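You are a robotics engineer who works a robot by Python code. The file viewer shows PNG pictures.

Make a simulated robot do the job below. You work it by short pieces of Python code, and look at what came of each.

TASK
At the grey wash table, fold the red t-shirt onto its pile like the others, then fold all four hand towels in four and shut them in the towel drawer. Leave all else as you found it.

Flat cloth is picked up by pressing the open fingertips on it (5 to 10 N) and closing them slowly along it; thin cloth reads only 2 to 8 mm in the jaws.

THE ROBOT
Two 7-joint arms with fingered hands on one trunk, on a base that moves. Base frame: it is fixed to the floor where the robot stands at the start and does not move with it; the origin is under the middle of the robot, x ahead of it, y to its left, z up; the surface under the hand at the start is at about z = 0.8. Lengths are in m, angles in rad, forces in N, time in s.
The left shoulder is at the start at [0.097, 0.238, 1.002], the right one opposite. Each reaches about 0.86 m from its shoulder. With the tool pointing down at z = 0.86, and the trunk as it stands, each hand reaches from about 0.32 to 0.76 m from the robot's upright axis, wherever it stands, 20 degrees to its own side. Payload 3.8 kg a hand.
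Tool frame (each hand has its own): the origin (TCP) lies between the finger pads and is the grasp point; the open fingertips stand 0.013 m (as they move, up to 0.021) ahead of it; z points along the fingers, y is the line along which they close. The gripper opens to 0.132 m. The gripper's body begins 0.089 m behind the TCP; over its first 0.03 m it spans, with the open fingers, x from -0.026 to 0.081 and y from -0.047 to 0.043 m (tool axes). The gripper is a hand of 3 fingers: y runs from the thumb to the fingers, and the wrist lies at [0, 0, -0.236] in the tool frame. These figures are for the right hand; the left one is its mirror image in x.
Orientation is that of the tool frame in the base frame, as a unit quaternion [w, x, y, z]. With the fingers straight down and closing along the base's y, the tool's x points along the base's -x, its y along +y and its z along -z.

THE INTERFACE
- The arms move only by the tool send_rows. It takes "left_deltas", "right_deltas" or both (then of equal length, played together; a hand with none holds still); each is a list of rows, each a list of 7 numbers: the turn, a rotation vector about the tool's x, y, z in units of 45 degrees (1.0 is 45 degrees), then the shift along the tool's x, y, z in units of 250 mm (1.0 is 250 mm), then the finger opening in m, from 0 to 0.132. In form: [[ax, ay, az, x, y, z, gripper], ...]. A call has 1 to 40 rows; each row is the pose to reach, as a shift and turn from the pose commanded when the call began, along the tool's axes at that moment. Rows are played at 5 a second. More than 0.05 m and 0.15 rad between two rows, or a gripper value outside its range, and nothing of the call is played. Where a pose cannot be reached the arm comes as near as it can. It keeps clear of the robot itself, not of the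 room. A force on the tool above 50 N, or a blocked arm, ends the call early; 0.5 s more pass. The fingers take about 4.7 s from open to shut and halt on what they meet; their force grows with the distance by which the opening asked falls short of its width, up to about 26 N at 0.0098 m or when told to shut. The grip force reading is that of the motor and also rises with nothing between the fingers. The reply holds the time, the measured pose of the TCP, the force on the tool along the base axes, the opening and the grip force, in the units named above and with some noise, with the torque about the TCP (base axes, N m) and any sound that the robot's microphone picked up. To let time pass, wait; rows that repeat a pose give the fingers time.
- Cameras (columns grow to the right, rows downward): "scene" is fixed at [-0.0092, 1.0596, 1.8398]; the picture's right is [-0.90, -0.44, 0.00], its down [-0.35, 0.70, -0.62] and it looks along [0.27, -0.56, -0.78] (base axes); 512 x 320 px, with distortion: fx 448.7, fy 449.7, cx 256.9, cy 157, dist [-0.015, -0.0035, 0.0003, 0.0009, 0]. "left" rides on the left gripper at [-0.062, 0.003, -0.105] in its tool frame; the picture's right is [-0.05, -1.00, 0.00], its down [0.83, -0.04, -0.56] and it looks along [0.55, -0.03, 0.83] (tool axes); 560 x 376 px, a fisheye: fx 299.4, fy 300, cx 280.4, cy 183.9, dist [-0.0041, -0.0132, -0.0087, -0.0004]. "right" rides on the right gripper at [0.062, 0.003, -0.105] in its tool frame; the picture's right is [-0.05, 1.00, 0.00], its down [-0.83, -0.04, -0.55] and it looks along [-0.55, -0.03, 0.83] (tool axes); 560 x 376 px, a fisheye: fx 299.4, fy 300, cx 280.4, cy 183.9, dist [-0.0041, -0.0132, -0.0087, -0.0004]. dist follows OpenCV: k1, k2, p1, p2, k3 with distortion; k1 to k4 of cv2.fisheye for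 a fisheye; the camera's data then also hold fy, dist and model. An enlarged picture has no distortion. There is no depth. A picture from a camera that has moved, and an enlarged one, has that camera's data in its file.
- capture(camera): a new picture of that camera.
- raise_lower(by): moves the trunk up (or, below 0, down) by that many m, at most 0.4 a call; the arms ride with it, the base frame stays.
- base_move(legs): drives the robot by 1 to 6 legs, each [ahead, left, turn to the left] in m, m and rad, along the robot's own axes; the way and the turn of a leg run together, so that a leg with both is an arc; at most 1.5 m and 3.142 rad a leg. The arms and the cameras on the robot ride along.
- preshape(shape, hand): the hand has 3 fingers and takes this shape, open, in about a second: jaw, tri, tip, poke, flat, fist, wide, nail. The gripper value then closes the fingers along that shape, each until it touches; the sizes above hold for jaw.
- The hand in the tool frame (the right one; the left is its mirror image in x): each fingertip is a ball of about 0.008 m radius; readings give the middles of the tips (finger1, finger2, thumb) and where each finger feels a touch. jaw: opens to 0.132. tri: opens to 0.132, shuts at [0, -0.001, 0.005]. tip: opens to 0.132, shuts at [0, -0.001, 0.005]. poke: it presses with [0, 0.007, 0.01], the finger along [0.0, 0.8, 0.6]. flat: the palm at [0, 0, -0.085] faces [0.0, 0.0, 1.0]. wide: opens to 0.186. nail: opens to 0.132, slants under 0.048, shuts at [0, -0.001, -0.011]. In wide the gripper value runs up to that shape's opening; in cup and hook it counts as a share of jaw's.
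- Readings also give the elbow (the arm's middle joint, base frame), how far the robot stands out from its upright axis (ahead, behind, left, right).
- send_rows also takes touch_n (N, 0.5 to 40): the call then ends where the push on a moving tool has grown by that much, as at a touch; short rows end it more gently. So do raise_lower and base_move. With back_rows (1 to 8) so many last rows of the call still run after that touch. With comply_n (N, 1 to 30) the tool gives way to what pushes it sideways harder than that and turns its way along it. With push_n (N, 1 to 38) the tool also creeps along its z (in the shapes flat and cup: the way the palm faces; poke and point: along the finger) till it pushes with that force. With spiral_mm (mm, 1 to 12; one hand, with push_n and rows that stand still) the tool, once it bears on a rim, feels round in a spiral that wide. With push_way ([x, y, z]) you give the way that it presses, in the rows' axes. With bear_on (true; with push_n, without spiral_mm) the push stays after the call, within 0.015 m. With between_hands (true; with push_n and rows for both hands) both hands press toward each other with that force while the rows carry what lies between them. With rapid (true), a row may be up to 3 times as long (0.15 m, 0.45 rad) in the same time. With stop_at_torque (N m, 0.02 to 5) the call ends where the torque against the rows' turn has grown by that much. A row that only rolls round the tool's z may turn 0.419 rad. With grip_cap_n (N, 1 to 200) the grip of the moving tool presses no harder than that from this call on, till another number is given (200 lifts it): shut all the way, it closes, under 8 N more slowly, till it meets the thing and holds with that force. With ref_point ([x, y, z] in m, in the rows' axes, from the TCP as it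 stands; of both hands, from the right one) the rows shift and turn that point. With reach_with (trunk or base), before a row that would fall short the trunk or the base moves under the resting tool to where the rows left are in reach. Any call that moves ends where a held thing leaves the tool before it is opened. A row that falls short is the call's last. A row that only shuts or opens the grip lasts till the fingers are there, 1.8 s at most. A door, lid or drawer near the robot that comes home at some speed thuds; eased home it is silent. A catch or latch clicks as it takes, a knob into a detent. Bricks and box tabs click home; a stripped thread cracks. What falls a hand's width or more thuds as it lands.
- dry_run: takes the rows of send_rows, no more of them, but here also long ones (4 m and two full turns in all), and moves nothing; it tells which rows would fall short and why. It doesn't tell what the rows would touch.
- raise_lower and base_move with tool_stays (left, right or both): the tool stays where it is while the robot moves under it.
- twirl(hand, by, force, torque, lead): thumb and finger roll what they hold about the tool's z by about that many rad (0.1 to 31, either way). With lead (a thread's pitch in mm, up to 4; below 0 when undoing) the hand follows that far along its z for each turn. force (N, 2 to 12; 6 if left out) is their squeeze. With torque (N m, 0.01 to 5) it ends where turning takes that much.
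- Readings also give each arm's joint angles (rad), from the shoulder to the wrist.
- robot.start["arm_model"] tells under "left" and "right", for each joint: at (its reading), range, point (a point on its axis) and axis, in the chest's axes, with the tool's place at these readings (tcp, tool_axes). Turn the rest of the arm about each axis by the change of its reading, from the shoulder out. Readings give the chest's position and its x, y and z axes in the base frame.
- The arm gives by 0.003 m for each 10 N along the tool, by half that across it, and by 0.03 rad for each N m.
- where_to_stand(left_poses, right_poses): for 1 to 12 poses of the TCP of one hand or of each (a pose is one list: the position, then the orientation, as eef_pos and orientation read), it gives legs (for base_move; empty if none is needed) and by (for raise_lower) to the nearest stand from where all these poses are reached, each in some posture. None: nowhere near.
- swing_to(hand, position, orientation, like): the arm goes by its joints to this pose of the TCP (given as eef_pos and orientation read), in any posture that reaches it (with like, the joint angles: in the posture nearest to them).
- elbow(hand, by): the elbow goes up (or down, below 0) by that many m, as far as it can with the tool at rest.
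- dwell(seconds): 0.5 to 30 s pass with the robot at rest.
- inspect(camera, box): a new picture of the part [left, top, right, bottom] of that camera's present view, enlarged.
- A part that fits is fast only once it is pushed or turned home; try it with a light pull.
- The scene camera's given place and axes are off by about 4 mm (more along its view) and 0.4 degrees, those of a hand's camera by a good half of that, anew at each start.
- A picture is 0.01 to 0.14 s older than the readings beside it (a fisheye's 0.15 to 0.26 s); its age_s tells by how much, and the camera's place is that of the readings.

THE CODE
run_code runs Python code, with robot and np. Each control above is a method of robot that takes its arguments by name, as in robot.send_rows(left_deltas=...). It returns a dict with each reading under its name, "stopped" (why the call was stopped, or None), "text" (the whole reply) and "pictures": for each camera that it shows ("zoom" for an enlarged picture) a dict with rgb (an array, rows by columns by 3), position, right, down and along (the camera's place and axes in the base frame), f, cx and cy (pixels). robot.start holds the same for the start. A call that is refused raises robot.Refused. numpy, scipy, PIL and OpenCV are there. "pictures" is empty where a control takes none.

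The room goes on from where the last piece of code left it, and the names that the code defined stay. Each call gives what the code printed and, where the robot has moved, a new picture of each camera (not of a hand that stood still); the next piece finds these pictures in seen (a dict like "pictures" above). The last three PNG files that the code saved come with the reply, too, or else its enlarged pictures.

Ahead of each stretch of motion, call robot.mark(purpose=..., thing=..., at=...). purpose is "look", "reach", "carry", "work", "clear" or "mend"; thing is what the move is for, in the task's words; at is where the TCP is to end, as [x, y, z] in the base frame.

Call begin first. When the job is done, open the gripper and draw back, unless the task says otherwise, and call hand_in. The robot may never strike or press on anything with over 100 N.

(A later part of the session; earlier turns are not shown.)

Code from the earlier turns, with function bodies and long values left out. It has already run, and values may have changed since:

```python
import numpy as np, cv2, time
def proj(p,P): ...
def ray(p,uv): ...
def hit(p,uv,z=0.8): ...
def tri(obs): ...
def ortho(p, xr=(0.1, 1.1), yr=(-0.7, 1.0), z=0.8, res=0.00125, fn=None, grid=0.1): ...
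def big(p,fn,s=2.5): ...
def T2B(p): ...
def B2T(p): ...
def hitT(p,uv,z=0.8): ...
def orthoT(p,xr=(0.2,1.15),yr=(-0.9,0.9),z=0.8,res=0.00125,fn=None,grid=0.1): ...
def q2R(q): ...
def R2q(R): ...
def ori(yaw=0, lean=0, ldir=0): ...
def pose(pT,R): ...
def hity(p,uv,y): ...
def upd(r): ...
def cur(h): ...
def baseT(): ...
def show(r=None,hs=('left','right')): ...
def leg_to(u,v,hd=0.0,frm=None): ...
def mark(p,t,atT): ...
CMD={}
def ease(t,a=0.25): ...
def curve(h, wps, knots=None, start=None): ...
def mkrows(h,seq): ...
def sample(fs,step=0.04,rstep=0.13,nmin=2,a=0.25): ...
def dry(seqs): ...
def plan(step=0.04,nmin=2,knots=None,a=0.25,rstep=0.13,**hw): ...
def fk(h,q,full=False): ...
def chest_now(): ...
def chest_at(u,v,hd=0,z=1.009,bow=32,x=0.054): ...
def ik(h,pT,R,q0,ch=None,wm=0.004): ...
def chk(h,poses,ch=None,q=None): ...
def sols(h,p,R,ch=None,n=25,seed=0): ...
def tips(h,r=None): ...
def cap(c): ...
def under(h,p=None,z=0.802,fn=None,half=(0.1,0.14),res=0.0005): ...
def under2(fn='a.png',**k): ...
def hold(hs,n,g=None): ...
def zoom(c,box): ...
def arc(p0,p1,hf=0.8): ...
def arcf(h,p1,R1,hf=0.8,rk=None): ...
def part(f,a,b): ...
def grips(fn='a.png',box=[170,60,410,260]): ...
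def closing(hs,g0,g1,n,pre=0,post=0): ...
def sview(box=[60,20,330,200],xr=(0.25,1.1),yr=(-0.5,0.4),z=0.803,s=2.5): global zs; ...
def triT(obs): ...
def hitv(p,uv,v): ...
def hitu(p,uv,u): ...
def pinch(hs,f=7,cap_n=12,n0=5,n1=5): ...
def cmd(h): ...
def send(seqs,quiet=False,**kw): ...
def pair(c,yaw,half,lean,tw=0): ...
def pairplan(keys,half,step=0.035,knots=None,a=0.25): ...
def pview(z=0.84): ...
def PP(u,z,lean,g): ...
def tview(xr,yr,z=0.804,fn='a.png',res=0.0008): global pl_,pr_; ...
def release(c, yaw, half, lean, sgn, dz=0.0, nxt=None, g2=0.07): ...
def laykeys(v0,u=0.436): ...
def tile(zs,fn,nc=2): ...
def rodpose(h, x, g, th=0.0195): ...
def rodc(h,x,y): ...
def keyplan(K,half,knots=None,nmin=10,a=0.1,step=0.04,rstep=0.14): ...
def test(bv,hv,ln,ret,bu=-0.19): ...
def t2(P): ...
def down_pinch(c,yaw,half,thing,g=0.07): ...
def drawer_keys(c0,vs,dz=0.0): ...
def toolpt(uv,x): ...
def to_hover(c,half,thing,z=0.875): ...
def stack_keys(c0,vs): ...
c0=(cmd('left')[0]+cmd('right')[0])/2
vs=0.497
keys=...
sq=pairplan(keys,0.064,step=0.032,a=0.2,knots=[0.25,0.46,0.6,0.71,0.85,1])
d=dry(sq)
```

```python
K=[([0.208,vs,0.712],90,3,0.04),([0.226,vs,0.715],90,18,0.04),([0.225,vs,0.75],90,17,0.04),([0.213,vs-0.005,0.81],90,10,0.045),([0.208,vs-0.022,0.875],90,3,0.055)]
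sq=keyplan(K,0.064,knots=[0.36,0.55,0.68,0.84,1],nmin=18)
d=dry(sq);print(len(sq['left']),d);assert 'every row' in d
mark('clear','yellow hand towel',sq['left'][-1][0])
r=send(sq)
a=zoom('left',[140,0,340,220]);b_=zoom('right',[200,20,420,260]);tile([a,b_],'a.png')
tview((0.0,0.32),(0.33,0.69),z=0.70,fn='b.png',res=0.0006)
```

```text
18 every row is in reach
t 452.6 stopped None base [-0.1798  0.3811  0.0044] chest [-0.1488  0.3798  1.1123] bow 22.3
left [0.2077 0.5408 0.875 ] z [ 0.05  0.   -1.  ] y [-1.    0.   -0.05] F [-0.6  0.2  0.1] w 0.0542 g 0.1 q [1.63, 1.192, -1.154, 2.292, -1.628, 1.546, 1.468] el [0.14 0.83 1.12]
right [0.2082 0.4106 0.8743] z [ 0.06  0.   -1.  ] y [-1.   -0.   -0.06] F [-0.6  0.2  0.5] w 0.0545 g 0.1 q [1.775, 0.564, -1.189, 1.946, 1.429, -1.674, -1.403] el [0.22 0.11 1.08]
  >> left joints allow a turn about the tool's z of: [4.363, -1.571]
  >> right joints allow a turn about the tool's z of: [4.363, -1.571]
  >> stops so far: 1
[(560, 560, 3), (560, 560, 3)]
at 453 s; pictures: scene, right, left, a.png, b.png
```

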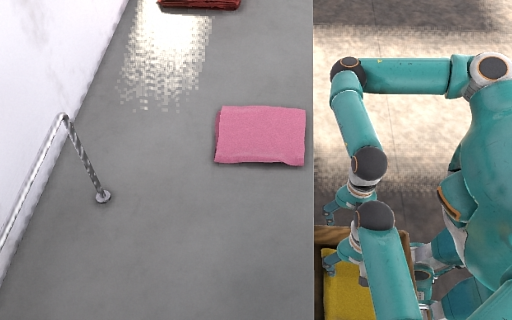

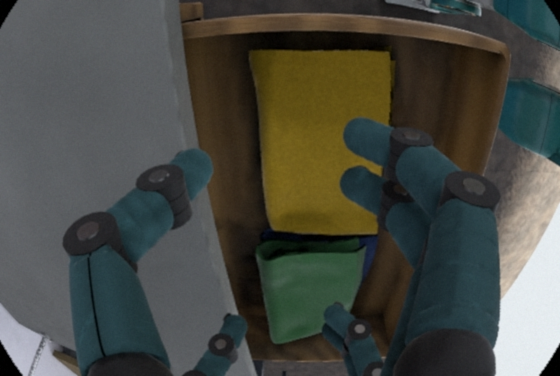

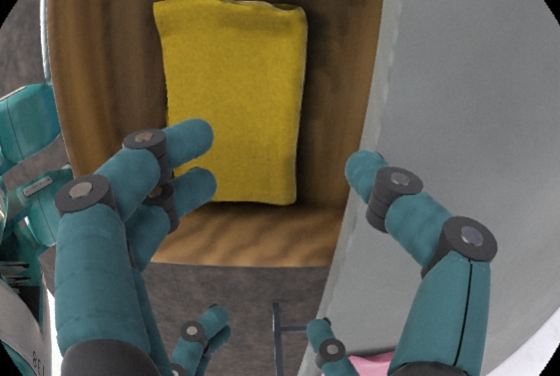

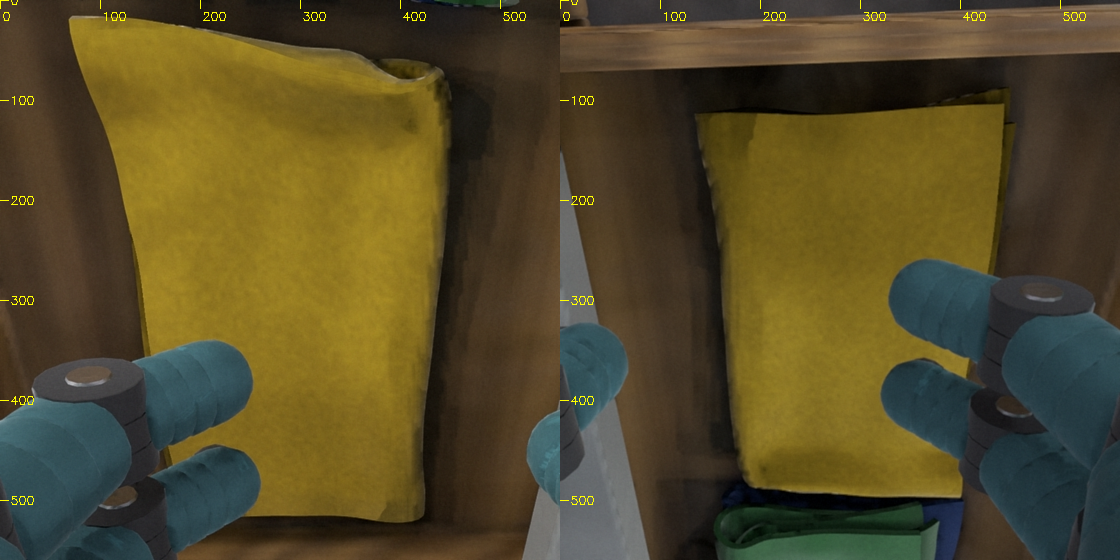

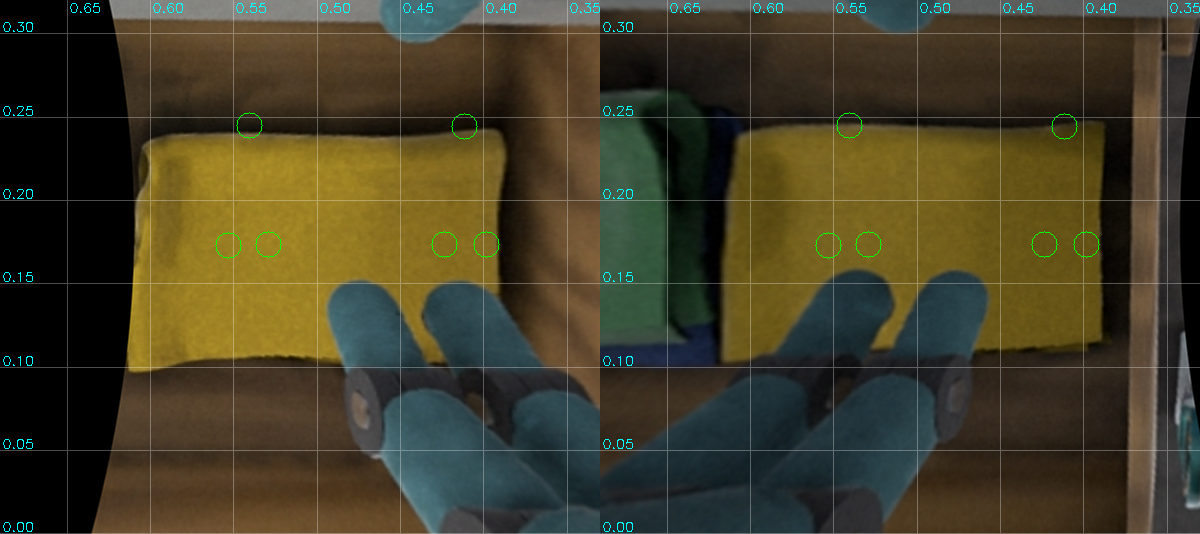

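```python
mark('reach','pink hand towel',[0.43,0.14,0.875])
r=upd(robot.base_move(legs=[leg_to(-0.18,0.105,0)]));CMD.clear()
r=to_hover([0.43,0.075],0.064,'pink hand towel')
tview((0.25,0.65),(-0.1,0.24),z=0.809,fn='a.png',res=0.0006)
tile([zoom('right',[40,10,200,140]),zoom('right',[360,0,520,130])],'b.png')
```

```text
9 every row is in reach
t 457.7 stopped None base [-0.1785  0.1049  0.0024] chest [-0.1494  0.1036  1.1125] bow 22.3
left [0.4297 0.1402 0.8757] z [ 0.  0. -1.] y [-1.  0.  0.] F [-0.7  0.1  0. ] w 0.0688 g 0.0 q [1.859, 0.529, -1.218, 1.03, -1.641, 1.595, 0.888] el [0.22 0.35 1.11]
right [0.43   0.0123 0.8754] z [-0.  0. -1.] y [-1. -0.  0.] F [-0.2 -0.   0.4] w 0.0684 g 0.0 q [1.778, 0.66, -1.133, 1.148, 1.456, -1.635, -2.286] el [ 0.21 -0.19  1.1 ]
  >> left joints allow a turn about the tool's z of: [3.84, -2.094]
  >> right joints allow a turn about the tool's z of: [5.236, -0.698]
  >> stops so far: 1
[(560, 560, 3), (560, 560, 3)]
at 458 s; pictures: scene, right, left, a.png, b.png
```

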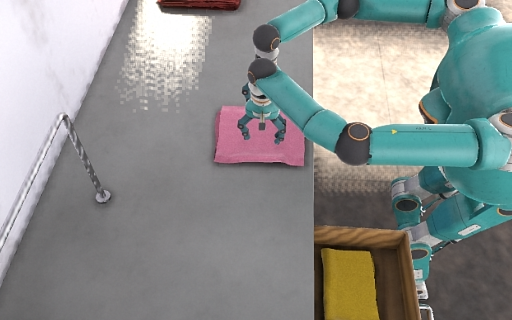

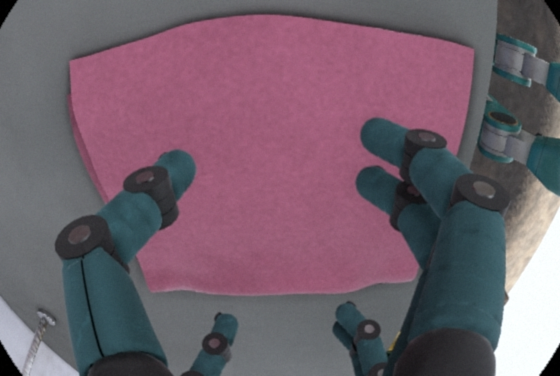

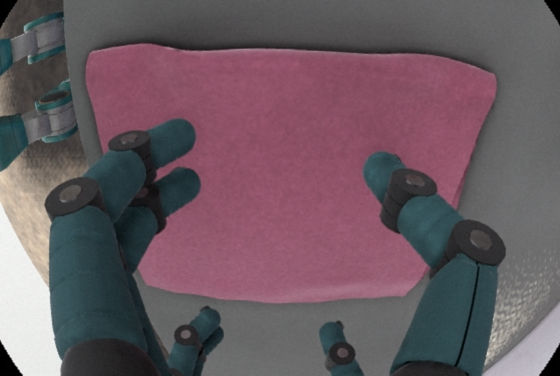

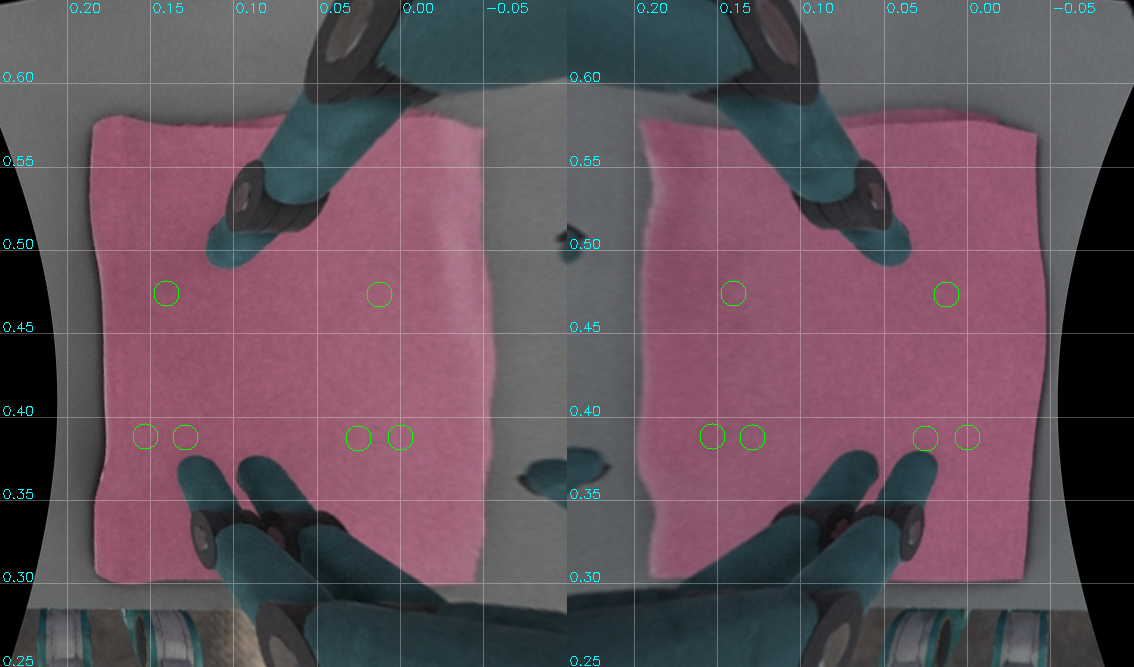

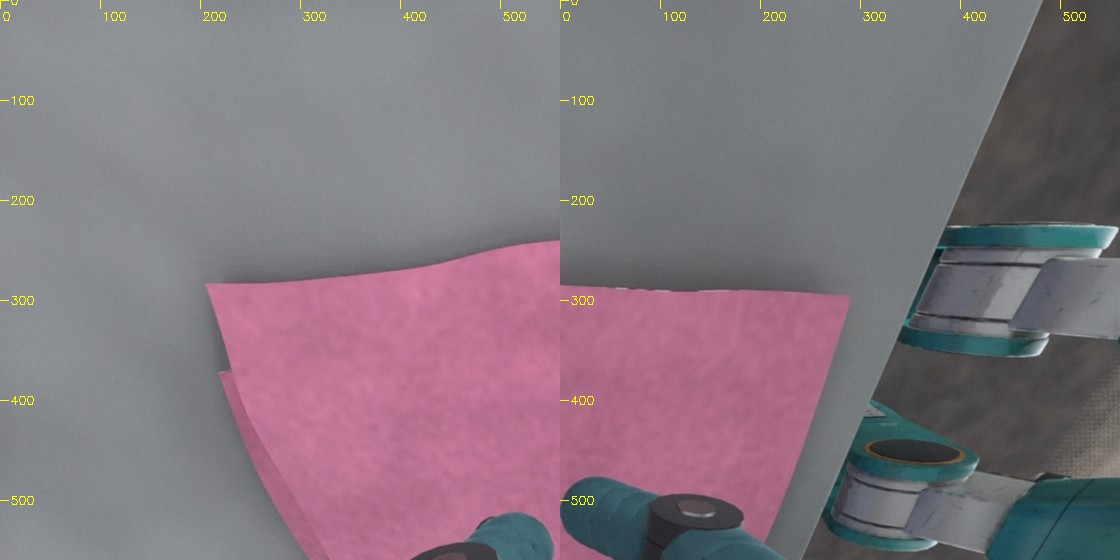

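```python
r=down_pinch([0.431,0.080,0.824],90.5,0.062,'pink hand towel')
grips()
```

```text
every row is in reach
left z 0.82 F [-0.6, 0.4, 7.3] T [-0.01  0.07  0.  ]
right z 0.8184 F [0.0, 0.0, 5.3] T [-0.01  0.02 -0.02]
t 465.1 stopped None base [-0.1785  0.1049  0.0024] chest [-0.1505  0.1035  1.1129] bow 22.2
left [0.4302 0.1427 0.821 ] z [ 0. -0. -1.] y [-1.   -0.01 -0.  ] F [-2.  -0.8  7.1] w 0.0077 g 11.8 q [1.78, 0.499, -1.25, 1.0, -1.682, 1.504, 0.876] el [0.22 0.35 1.08]
right [0.4311 0.0206 0.8186] z [-0.    0.01 -1.  ] y [-1.   -0.01  0.  ] F [-0.7  0.9  7.4] w 0.0073 g 11.6 q [1.714, 0.604, -1.183, 1.093, 1.417, -1.534, -2.313] el [ 0.21 -0.18  1.07]
  >> left_mean force: [-0.94, -1.44, 6.42]
  >> right_mean force: [-1.16, 0.21, 6.55]
  >> left joints allow a turn about the tool's z of: [3.84, -2.094]
  >> right joints allow a turn about the tool's z of: [5.411, -0.698]
  >> stops so far: 1
at 465 s; pictures: scene, right, left, a.png
```

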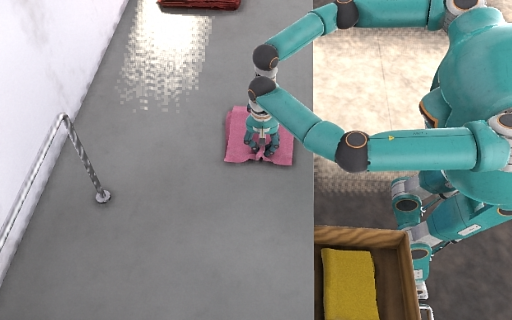

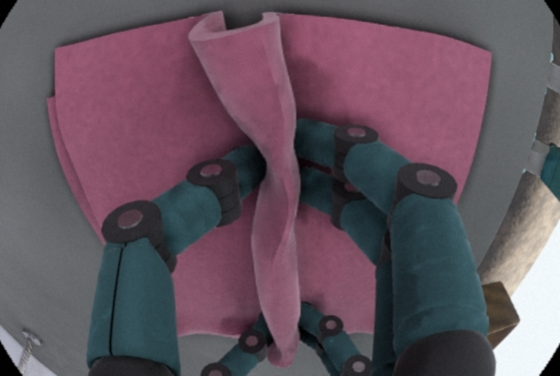

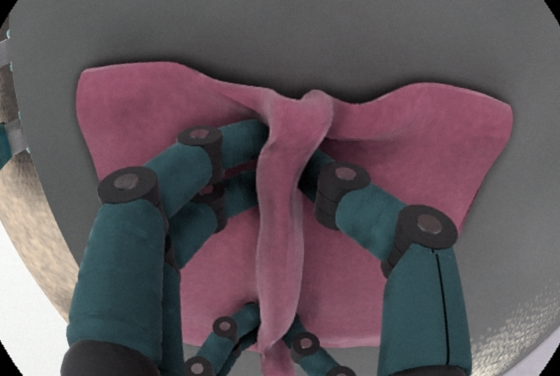

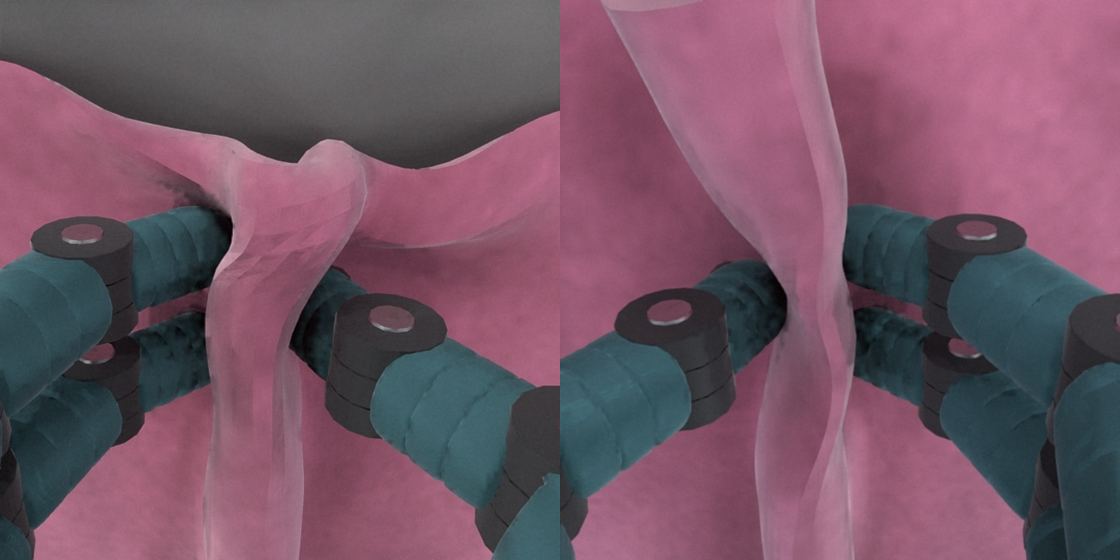

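```python
c0=(cmd('left')[0]+cmd('right')[0])/2
sq=pairplan([(c0,90.5,0),([0.429,0.083,0.90],90,0),([0.39,0.105,0.957],90,0)],0.062,step=0.025,a=0.25)
d=dry(sq);print(len(sq['left']),d);assert 'every row' in d
mark('work','pink hand towel',sq['left'][-1][0])
r=send(sq)
grips(box=[150,0,410,260])
big(zoom('scene',[220,80,340,170]),'s.png',2)
```

```text
9 every row is in reach
t 467.3 stopped None base [-0.1785  0.1049  0.0024] chest [-0.1492  0.1036  1.1122] bow 22.4
left [0.3907 0.1677 0.9537] z [ 0. -0. -1.] y [-1.   -0.01 -0.  ] F [-0.5 -1.3 -0.3] w 0.0072 g 12.0 q [1.918, 0.712, -1.152, 1.318, -1.552, 1.721, 1.033] el [0.21 0.4  1.14]
right [0.3905 0.0436 0.9541] z [ 0.   -0.01 -1.  ] y [-1.  0. -0.] F [-0.2  0.7  0.2] w 0.0069 g 11.9 q [1.894, 0.688, -1.098, 1.311, 1.546, -1.761, -2.105] el [ 0.22 -0.19  1.14]
  >> left joints allow a turn about the tool's z of: [4.014, -1.92]
  >> right joints allow a turn about the tool's z of: [5.061, -0.873]
  >> stops so far: 1
at 468 s; pictures: scene, right, left, a.png, s.png
```

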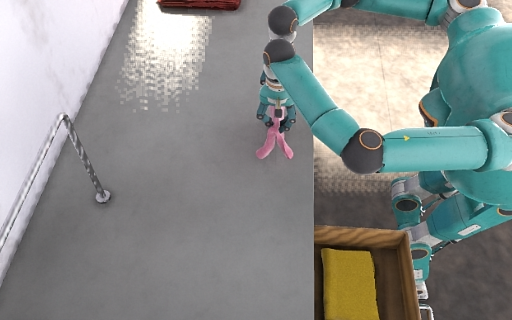

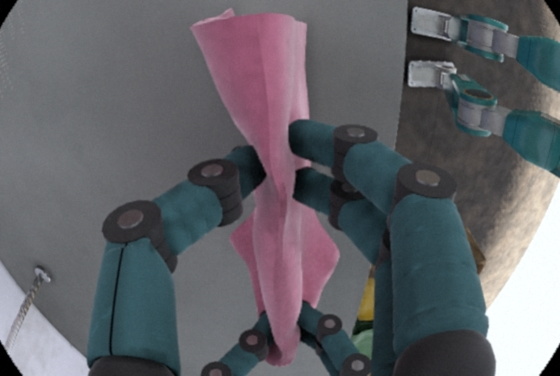

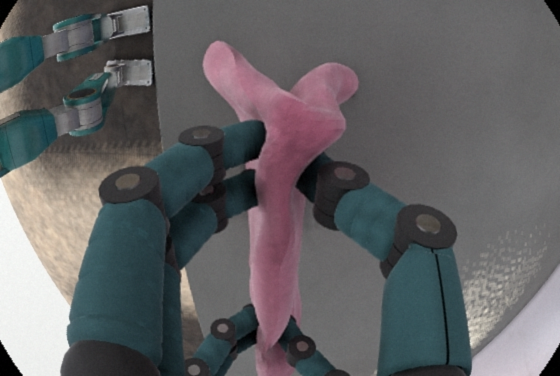

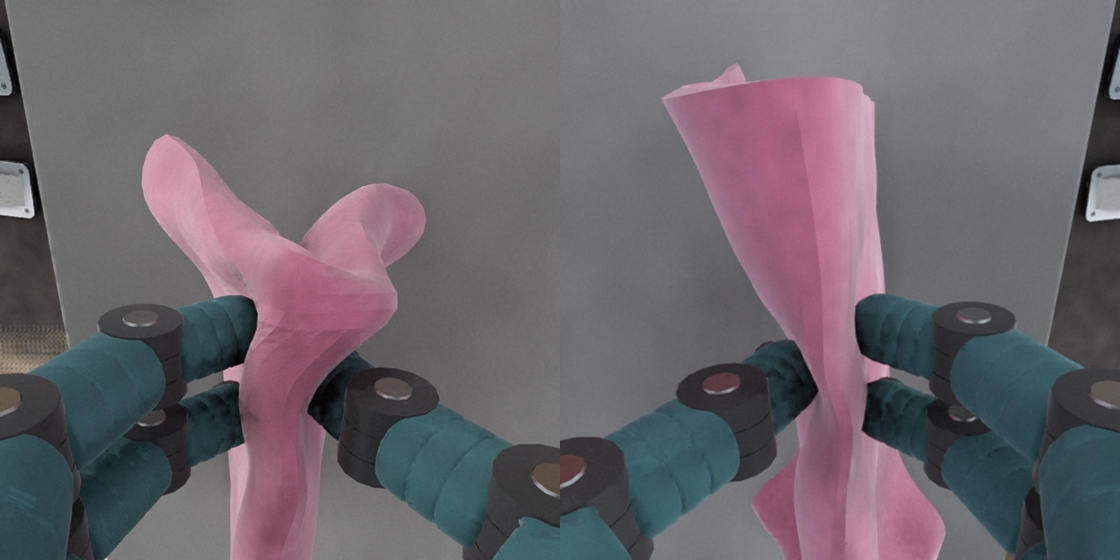

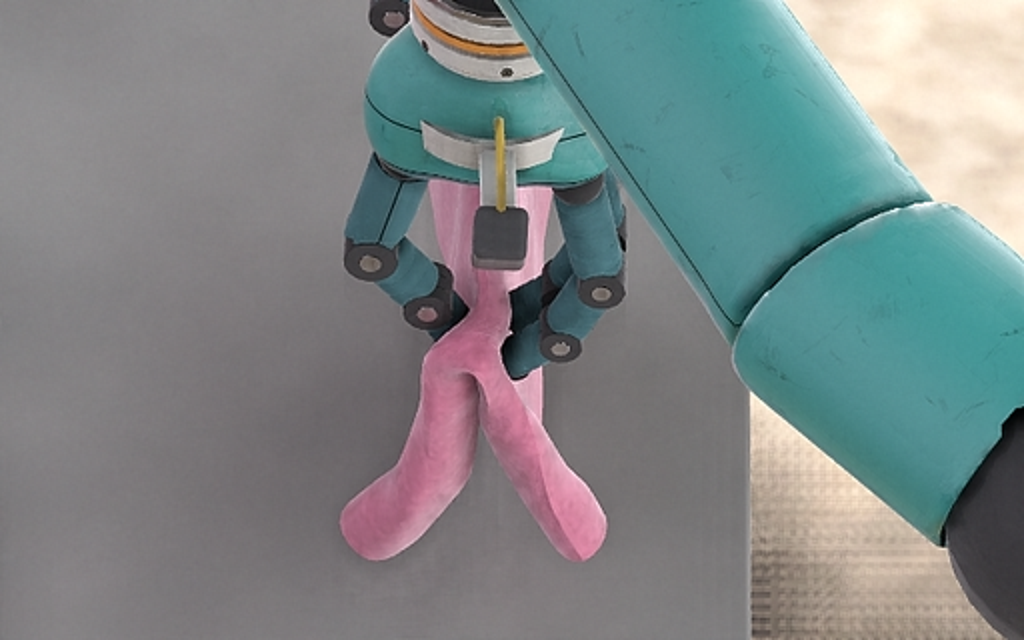

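```python
mark('carry','pink hand towel',[0.39,0.56,0.954])
r=upd(robot.base_move(legs=[leg_to(-0.18,0.50,0)]));CMD.clear();show()
c0=(cmd('left')[0]+cmd('right')[0])/2
vs=0.509
keys=[(c0,90,0),([0.245,c0[1]+0.8*(vs-c0[1]),0.94],90,-4),([0.16,vs,0.875],90,-19),([0.135,vs,0.82],90,-31),([0.151,vs,0.785],90,-29),([0.177,vs,0.758],90,-17),([0.201,vs,0.741],90,-5)]
sq=pairplan(keys,0.062,step=0.032,a=0.2,knots=[0.26,0.47,0.62,0.73,0.86,1])
d=dry(sq);print(len(sq['left']),d);assert 'every row' in d
mark('carry','pink hand towel',sq['left'][-1][0])
r=send(sq)
grips(box=[150,0,410,260])
tview((0.0,0.32),(0.33,0.69),z=0.715,fn='b.png',res=0.0006)
```

```text
t 472.2 stopped None base [-0.1804  0.5002  0.0044] chest [-0.1513  0.4989  1.1122] bow 22.4
left [0.3885 0.5644 0.953 ] z [-0. -0. -1.] y [-1.   -0.01  0.  ] F [-0.5 -0.7 -0.1] w 0.0072 g 12.0 q [1.918, 0.71, -1.152, 1.316, -1.552, 1.721, 1.033] el [0.21 0.8  1.14]
right [0.3888 0.4407 0.9532] z [ 0.   -0.01 -1.  ] y [-1.  0. -0.] F [-0.9  1.1 -0.3] w 0.0068 g 12.1 q [1.892, 0.688, -1.098, 1.311, 1.546, -1.759, -2.105] el [0.21 0.2  1.13]
  >> stops so far: 1
22 every row is in reach
t 477.1 stopped None base [-0.1804  0.4998  0.0044] chest [-0.1514  0.4982  1.1124] bow 22.3
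left [0.2007 0.5702 0.7413] z [-0.09  0.   -1.  ] y [-1.    0.    0.09] F [-0.7 -0.6  0. ] w 0.0068 g 12.0 q [1.492, 0.789, -1.328, 1.967, -1.829, 1.466, 1.496] el [0.17 0.86 1.02]
right [0.2009 0.4462 0.7409] z [-0.09  0.01 -1.  ] y [-1.   -0.    0.09] F [-0.7  0.7  0.2] w 0.0068 g 11.5 q [1.491, 0.738, -1.314, 1.937, 1.304, -1.48, -1.621] el [0.18 0.15 1.01]
  >> left joints allow a turn about the tool's z of: [4.538, -1.745]
  >> right joints allow a turn about the tool's z of: [4.887, -1.396]
  >> stops so far: 1
at 477 s; pictures: scene, right, left, a.png, b.png
```

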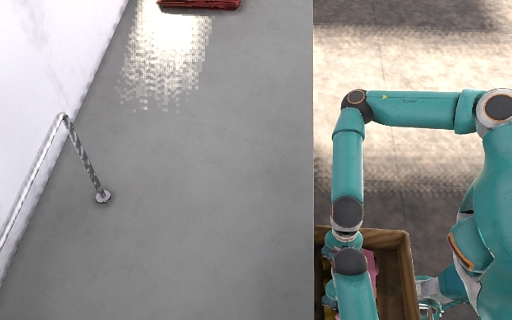

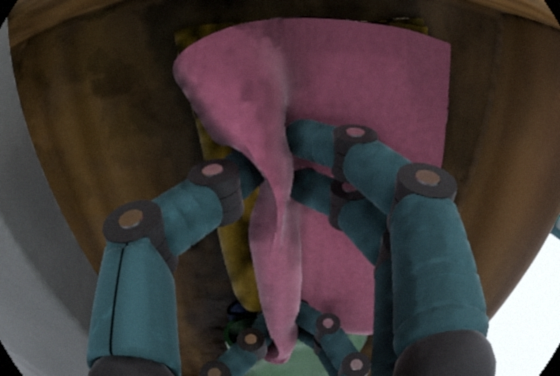

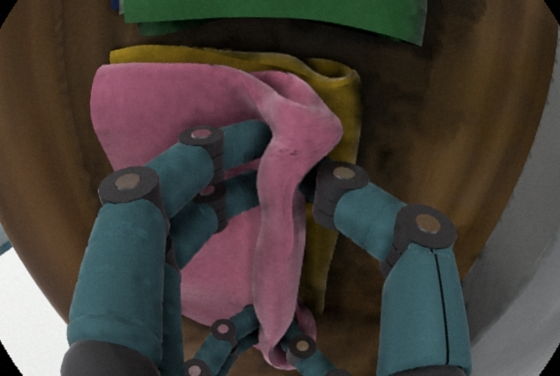

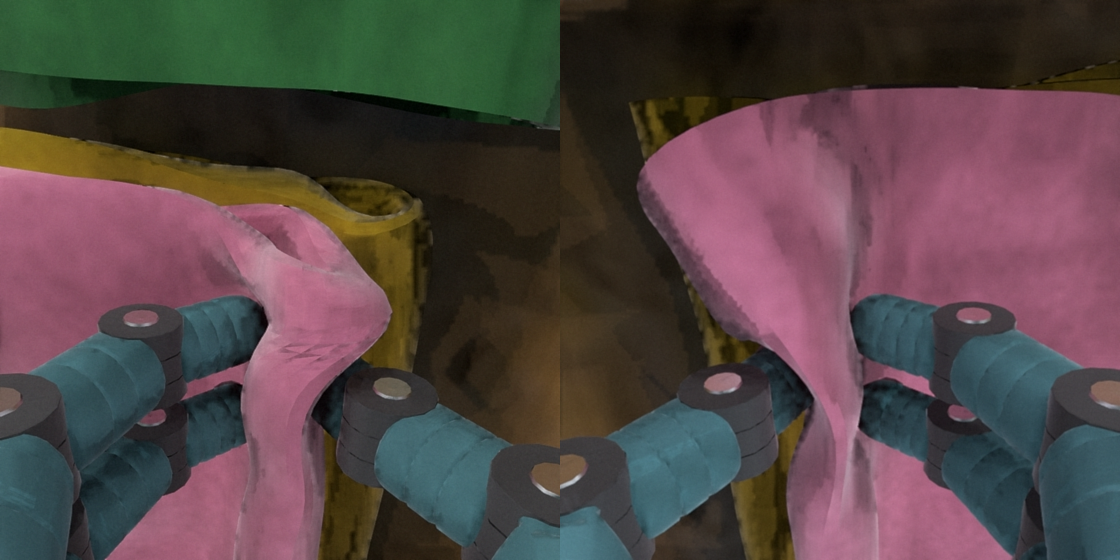

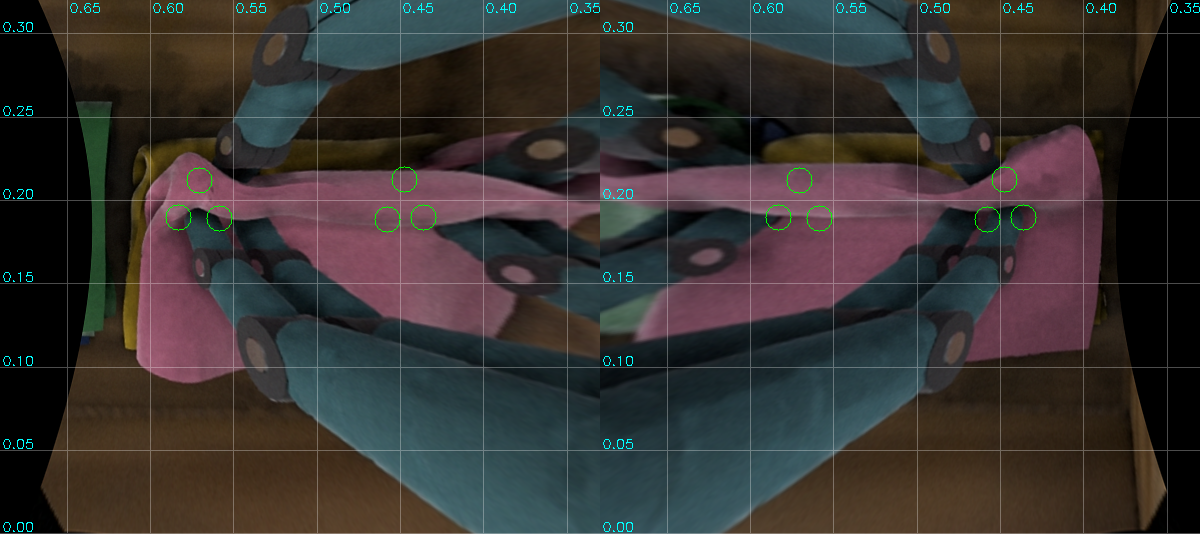

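```python
K=[([0.211,vs,0.741],90,8,0.04),([0.228,vs,0.744],90,21,0.04),([0.225,vs,0.78],90,19,0.04),([0.213,vs-0.004,0.83],90,11,0.04),([0.205,vs-0.012,0.88],90,5,0.04)]
sq=keyplan(K,0.062,knots=[0.36,0.55,0.68,0.84,1],nmin=17)
d=dry(sq);print(len(sq['left']),d);assert 'every row' in d
mark('clear','pink hand towel',sq['left'][-1][0])
r=send(sq)
a=zoom('left',[140,0,360,240]);b_=zoom('right',[200,0,440,260]);tile([a,b_],'a.png')
tview((0.0,0.32),(0.33,0.69),z=0.725,fn='b.png',res=0.0006)
```

```text
17 every row is in reach
t 480.8 stopped None base [-0.1804  0.4998  0.0044] chest [-0.1511  0.4981  1.1119] bow 22.4
left [0.2054 0.5577 0.8802] z [ 0.09 -0.   -1.  ] y [-1.    0.   -0.09] F [-0.5  0.1  0.1] w 0.0399 g 0.0 q [1.714, 0.841, -1.159, 2.18, -1.698, 1.655, 1.686] el [0.19 0.86 1.09]
right [0.2046 0.4334 0.8805] z [ 0.09  0.   -1.  ] y [-1.   -0.   -0.09] F [-0.4  0.1  0.1] w 0.0397 g 0.0 q [1.689, 0.86, -1.134, 2.201, 1.436, -1.67, -1.452] el [0.19 0.14 1.09]
  >> left joints allow a turn about the tool's z of: [4.712, -1.396]
  >> right joints allow a turn about the tool's z of: [4.538, -1.571]
  >> stops so far: 1
[(560, 560, 3), (560, 560, 3)]
at 481 s; pictures: scene, right, left, a.png, b.png
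```

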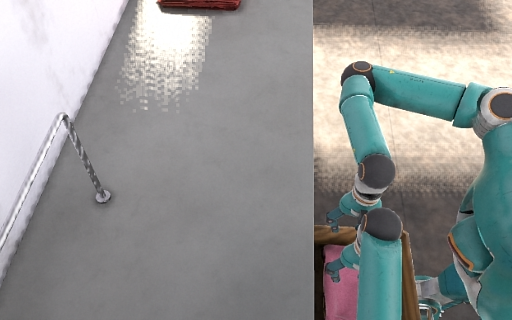

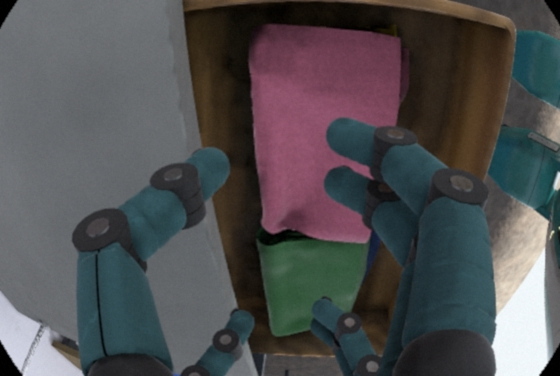

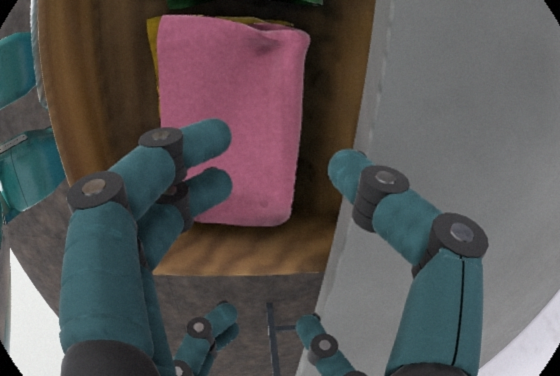

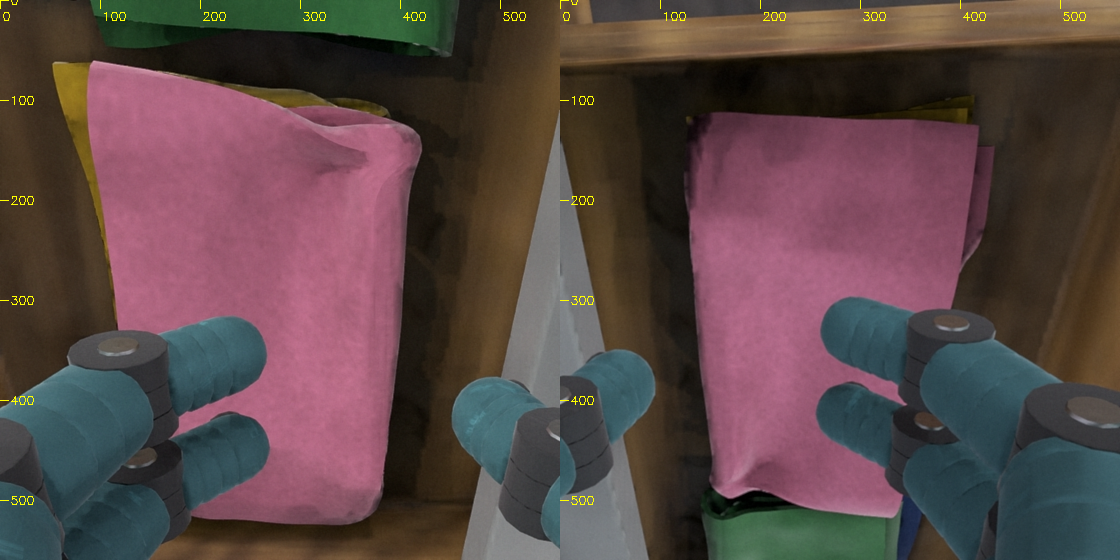

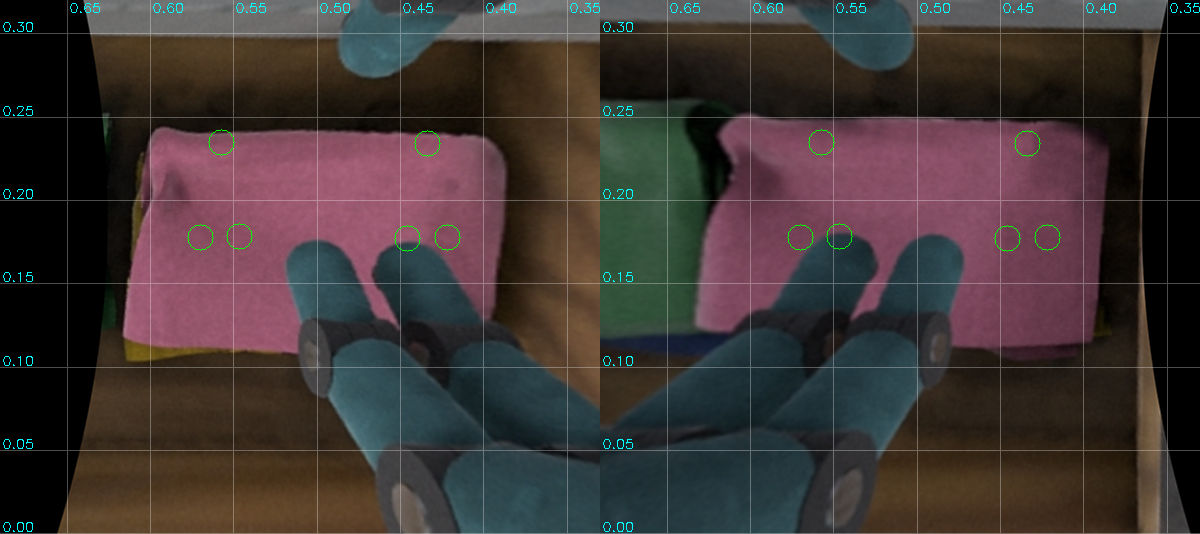

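```python
print('pink far-left',triT([(a,(405,128)),(b_,(175,496))]),'near-left',triT([(a,(93,62)),(b_,(338,514))]),'near right',triT([(a,(200,519)),(b_,(418,127))]))
c2=zoom('right',[240,220,400,370]);tile([c2],'a.png',1)
b=baseT();bu,bv=-0.385,0.60
off=np.array([b[0]-bu,b[1]-bv,0])
def closeW(off):
    return [(np.array(p)+off,ori(90,l,0),g) for p,l,g in (([-0.02,0.50,0.835],14,0.03),([-0.03,0.485,0.765],38,0.015),([-0.012,0.48,0.715],60,0.004),([0.05,0.48,0.707],66,0.004),([0.26,0.48,0.707],68,0.004),([0.29,0.48,0.707],68,0.004))]
sq=plan(right=closeW(off),step=0.035,a=0.2);print(len(sq['right']),dry(sq))
```

```text
pink far-left (array([0.2324, 0.6003, 0.7432]), array([0.0013, 0.0013])) near-left (array([0.1243, 0.6157, 0.7398]), array([0.001, 0.001])) near right (array([0.126 , 0.396 , 0.7316]), array([0.0088, 0.0088]))
[(560, 560, 3)]
25 right hand would fall short: row 7, 8, 9 (row 7: joint 4, 6 at its end (1 is at the shoulder); short by 0.008 m and 0.052 rad; another posture of the arm reaches the last pose; with reach_with the robot looks for a place from which the rows are in reach)
at 481 s; pictures: scene, a.png
```

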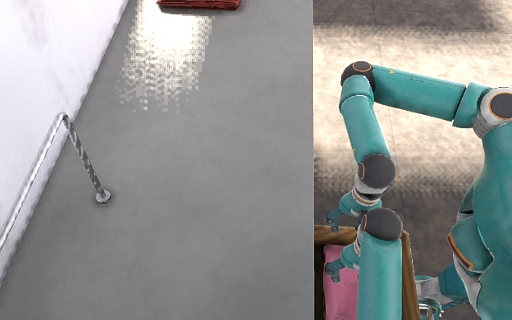

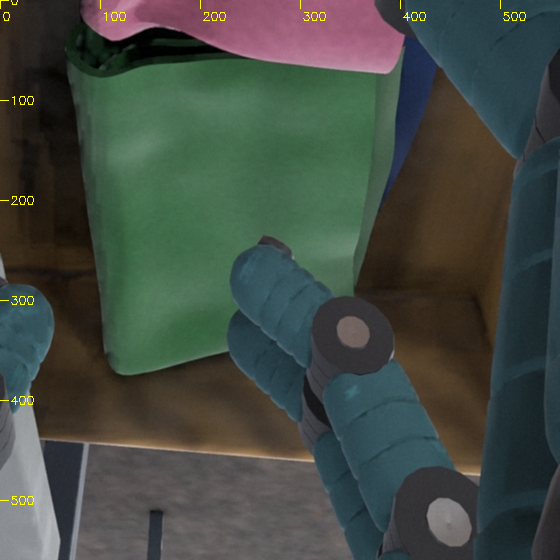

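```python
for v_ in (0.835,0.845): print('green corner',hitv(c2,(125,372),v_))
def closeW(off,P): return [(np.array(p)+off,ori(90,l,0),g) for p,l,g in P]
P1=(([-0.025,0.50,0.82],8,0.03),([-0.035,0.485,0.75],24,0.015),([-0.015,0.48,0.712],42,0.004),([0.06,0.48,0.705],55,0.004),([0.2,0.48,0.705],66,0.004),([0.29,0.48,0.705],68,0.004))
for bu,bv in ((-0.385,0.60),(-0.40,0.58),(-0.40,0.55)):
    off=np.array([b[0]-bu,b[1]-bv,0])
    sq=plan(right=closeW(off,P1),step=0.035,a=0.2);print(bu,bv,len(sq['right']),dry(sq))
```

```text
green corner [[0.243  0.835  0.7514]]
green corner [[0.2441 0.845  0.7463]]
-0.385 0.6 24 every row is in reach
-0.4 0.58 23 every row is in reach
-0.4 0.55 23 every row is in reach
at 481 s; pictures: scene
```

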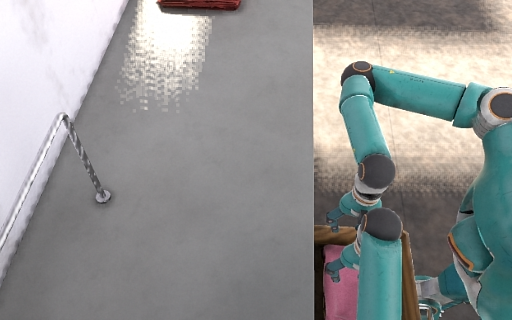

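```python
mark('reach','towel drawer',[-0.015,0.48,0.712])
r=upd(robot.base_move(legs=[leg_to(-0.39,0.565,0)]));CMD.clear();show()
big(zoom('scene',[300,215,470,320]),'s.png',2.4)
P1=(([-0.025,0.495,0.82],8,0.03),([-0.035,0.485,0.75],24,0.015),([-0.015,0.48,0.712],42,0.004),([0.06,0.48,0.705],55,0.004),([0.2,0.48,0.705],66,0.004),([0.262,0.48,0.705],68,0.004))
sq=plan(right=closeW(np.zeros(3),P1),step=0.025,a=0.15,knots=[0.12,0.26,0.42,0.58,0.85,1],nmin=34)
d=dry(sq);print(len(sq['right']),d)
```

```text
t 482.8 stopped None base [-0.3897  0.5634 -0.0006] chest [-0.3597  0.5634  1.1118] bow 22.4
left [-0.0034  0.6224  0.88  ] z [ 0.09 -0.   -1.  ] y [-1.    0.01 -0.09] F [-0.4  0.1 -0.1] w 0.0399 g 0.1 q [1.714, 0.841, -1.159, 2.182, -1.698, 1.656, 1.688] el [-0.01  0.92  1.09]
right [-0.0039  0.4986  0.8807] z [ 0.09  0.   -1.  ] y [-1.    0.   -0.09] F [-0.3  0.1  0.4] w 0.0397 g 0.1 q [1.689, 0.859, -1.133, 2.196, 1.442, -1.669, -1.454] el [-0.02  0.2   1.09]
  >> stops so far: 1
34 every row is in reach
at 483 s; pictures: scene, right, left, s.png
```

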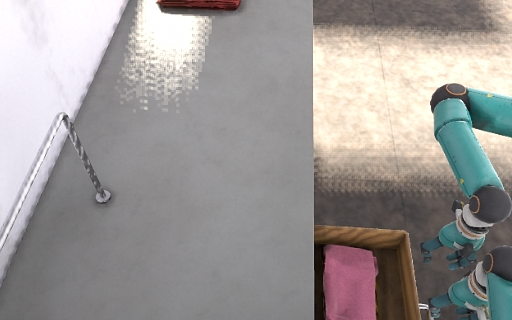

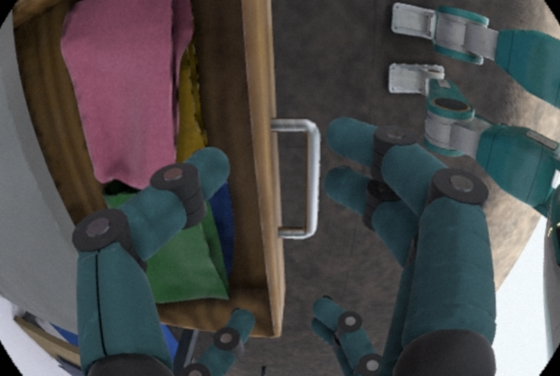

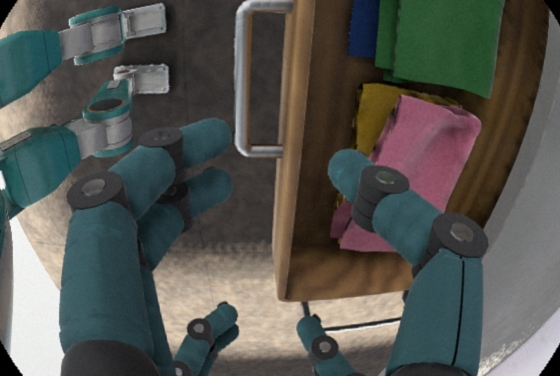

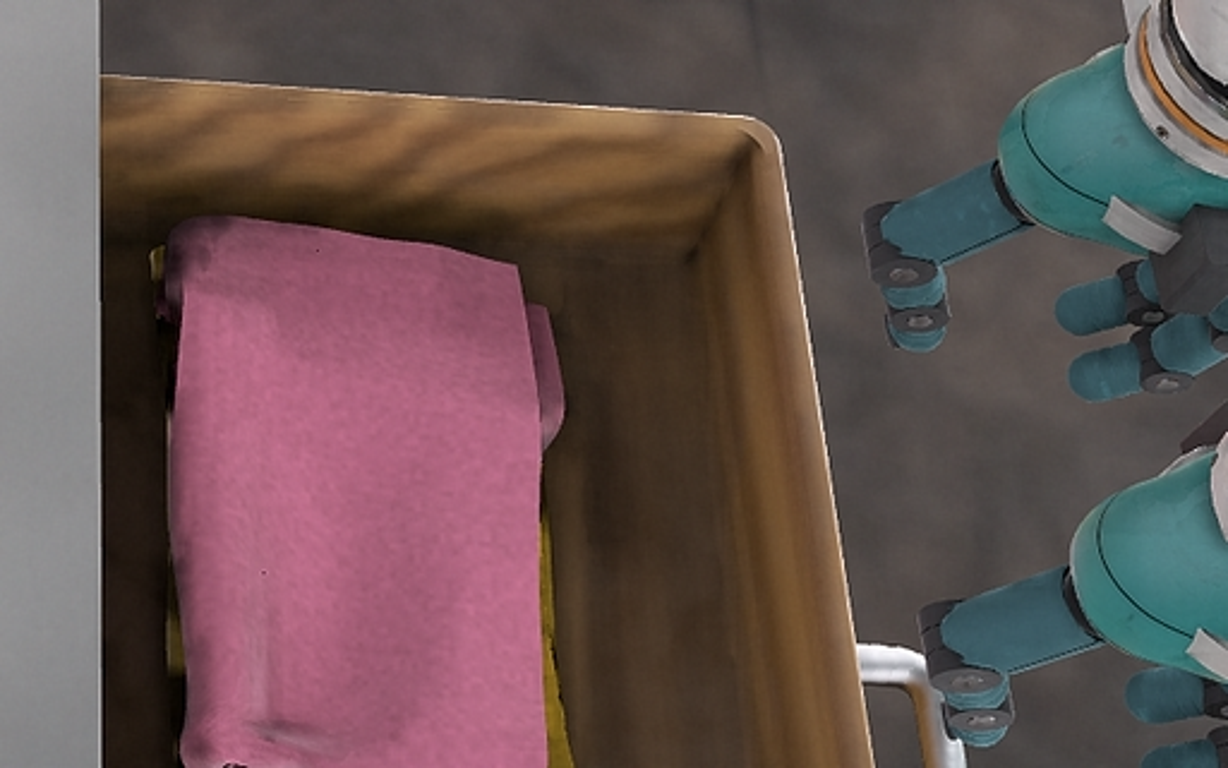

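```python
a=zoom('left',[335,65,495,225]);b_=zoom('right',[50,0,230,200]);c_=zoom('left',[335,0,515,110]);d_=zoom('right',[120,170,260,320])
for z in (a,b_,c_,d_): z['rgb']=(255*(z['rgb']/255.)**0.7).astype(np.uint8)
tile([a,b_,c_,d_],'a.png',2)
```

```text
[(560, 560, 3), (560, 560, 3), (560, 560, 3), (560, 560, 3)]
at 483 s; pictures: a.png
```

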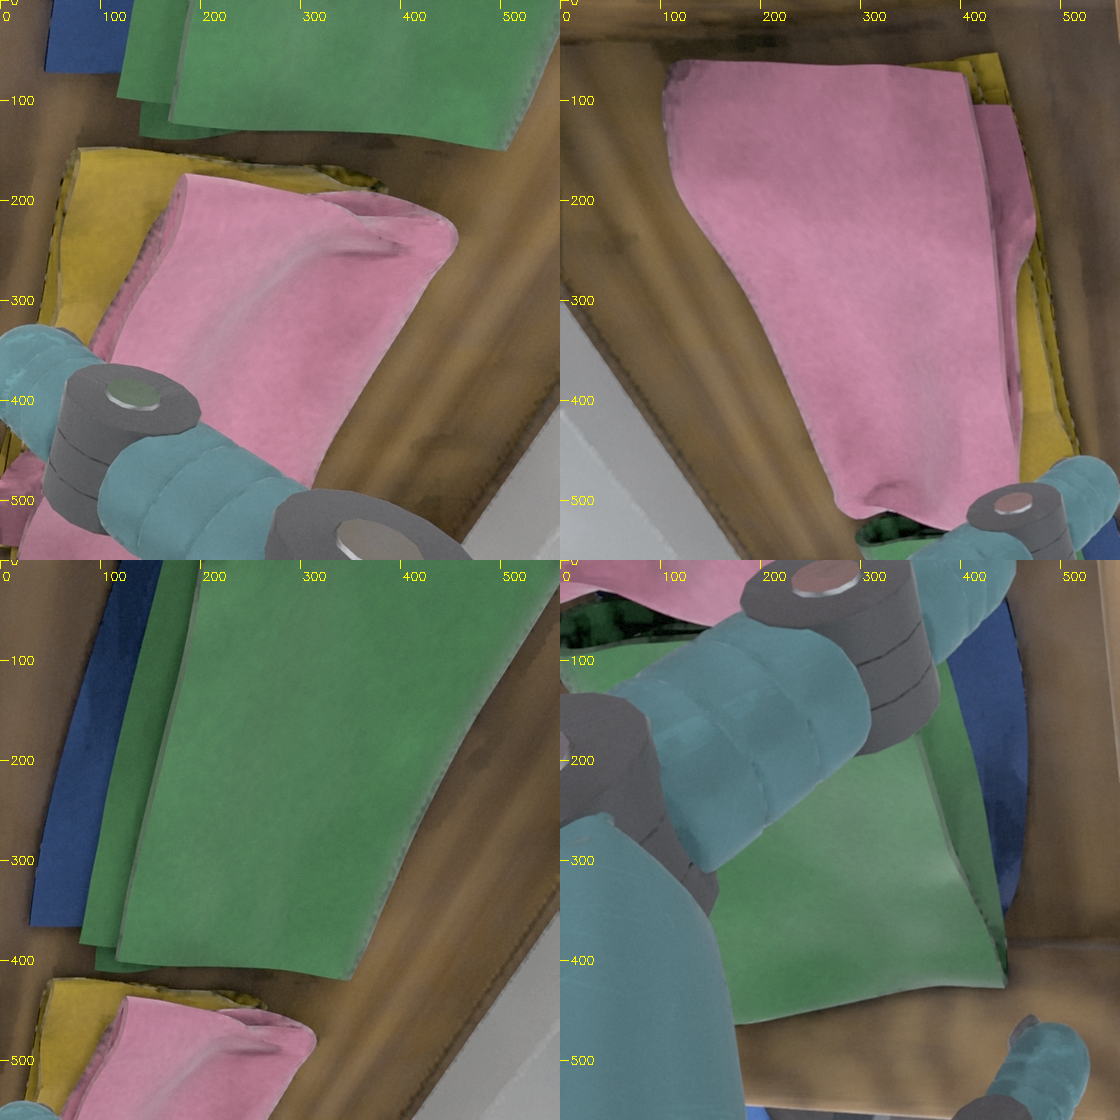

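```python
a=zoom('left',[350,85,430,170]);b_=zoom('right',[140,40,220,130]);c_=zoom('right',[140,100,215,175]);d_=zoom('left',[315,185,385,260])
for z in (a,b_,c_,d_): z['rgb']=(255*(z['rgb']/255.)**0.8).astype(np.uint8)
tile([a,b_,c_,d_],'a.png',2)
```

```text
[(560, 560, 3), (560, 560, 3), (560, 560, 3), (560, 560, 3)]
at 483 s; pictures: a.png
```

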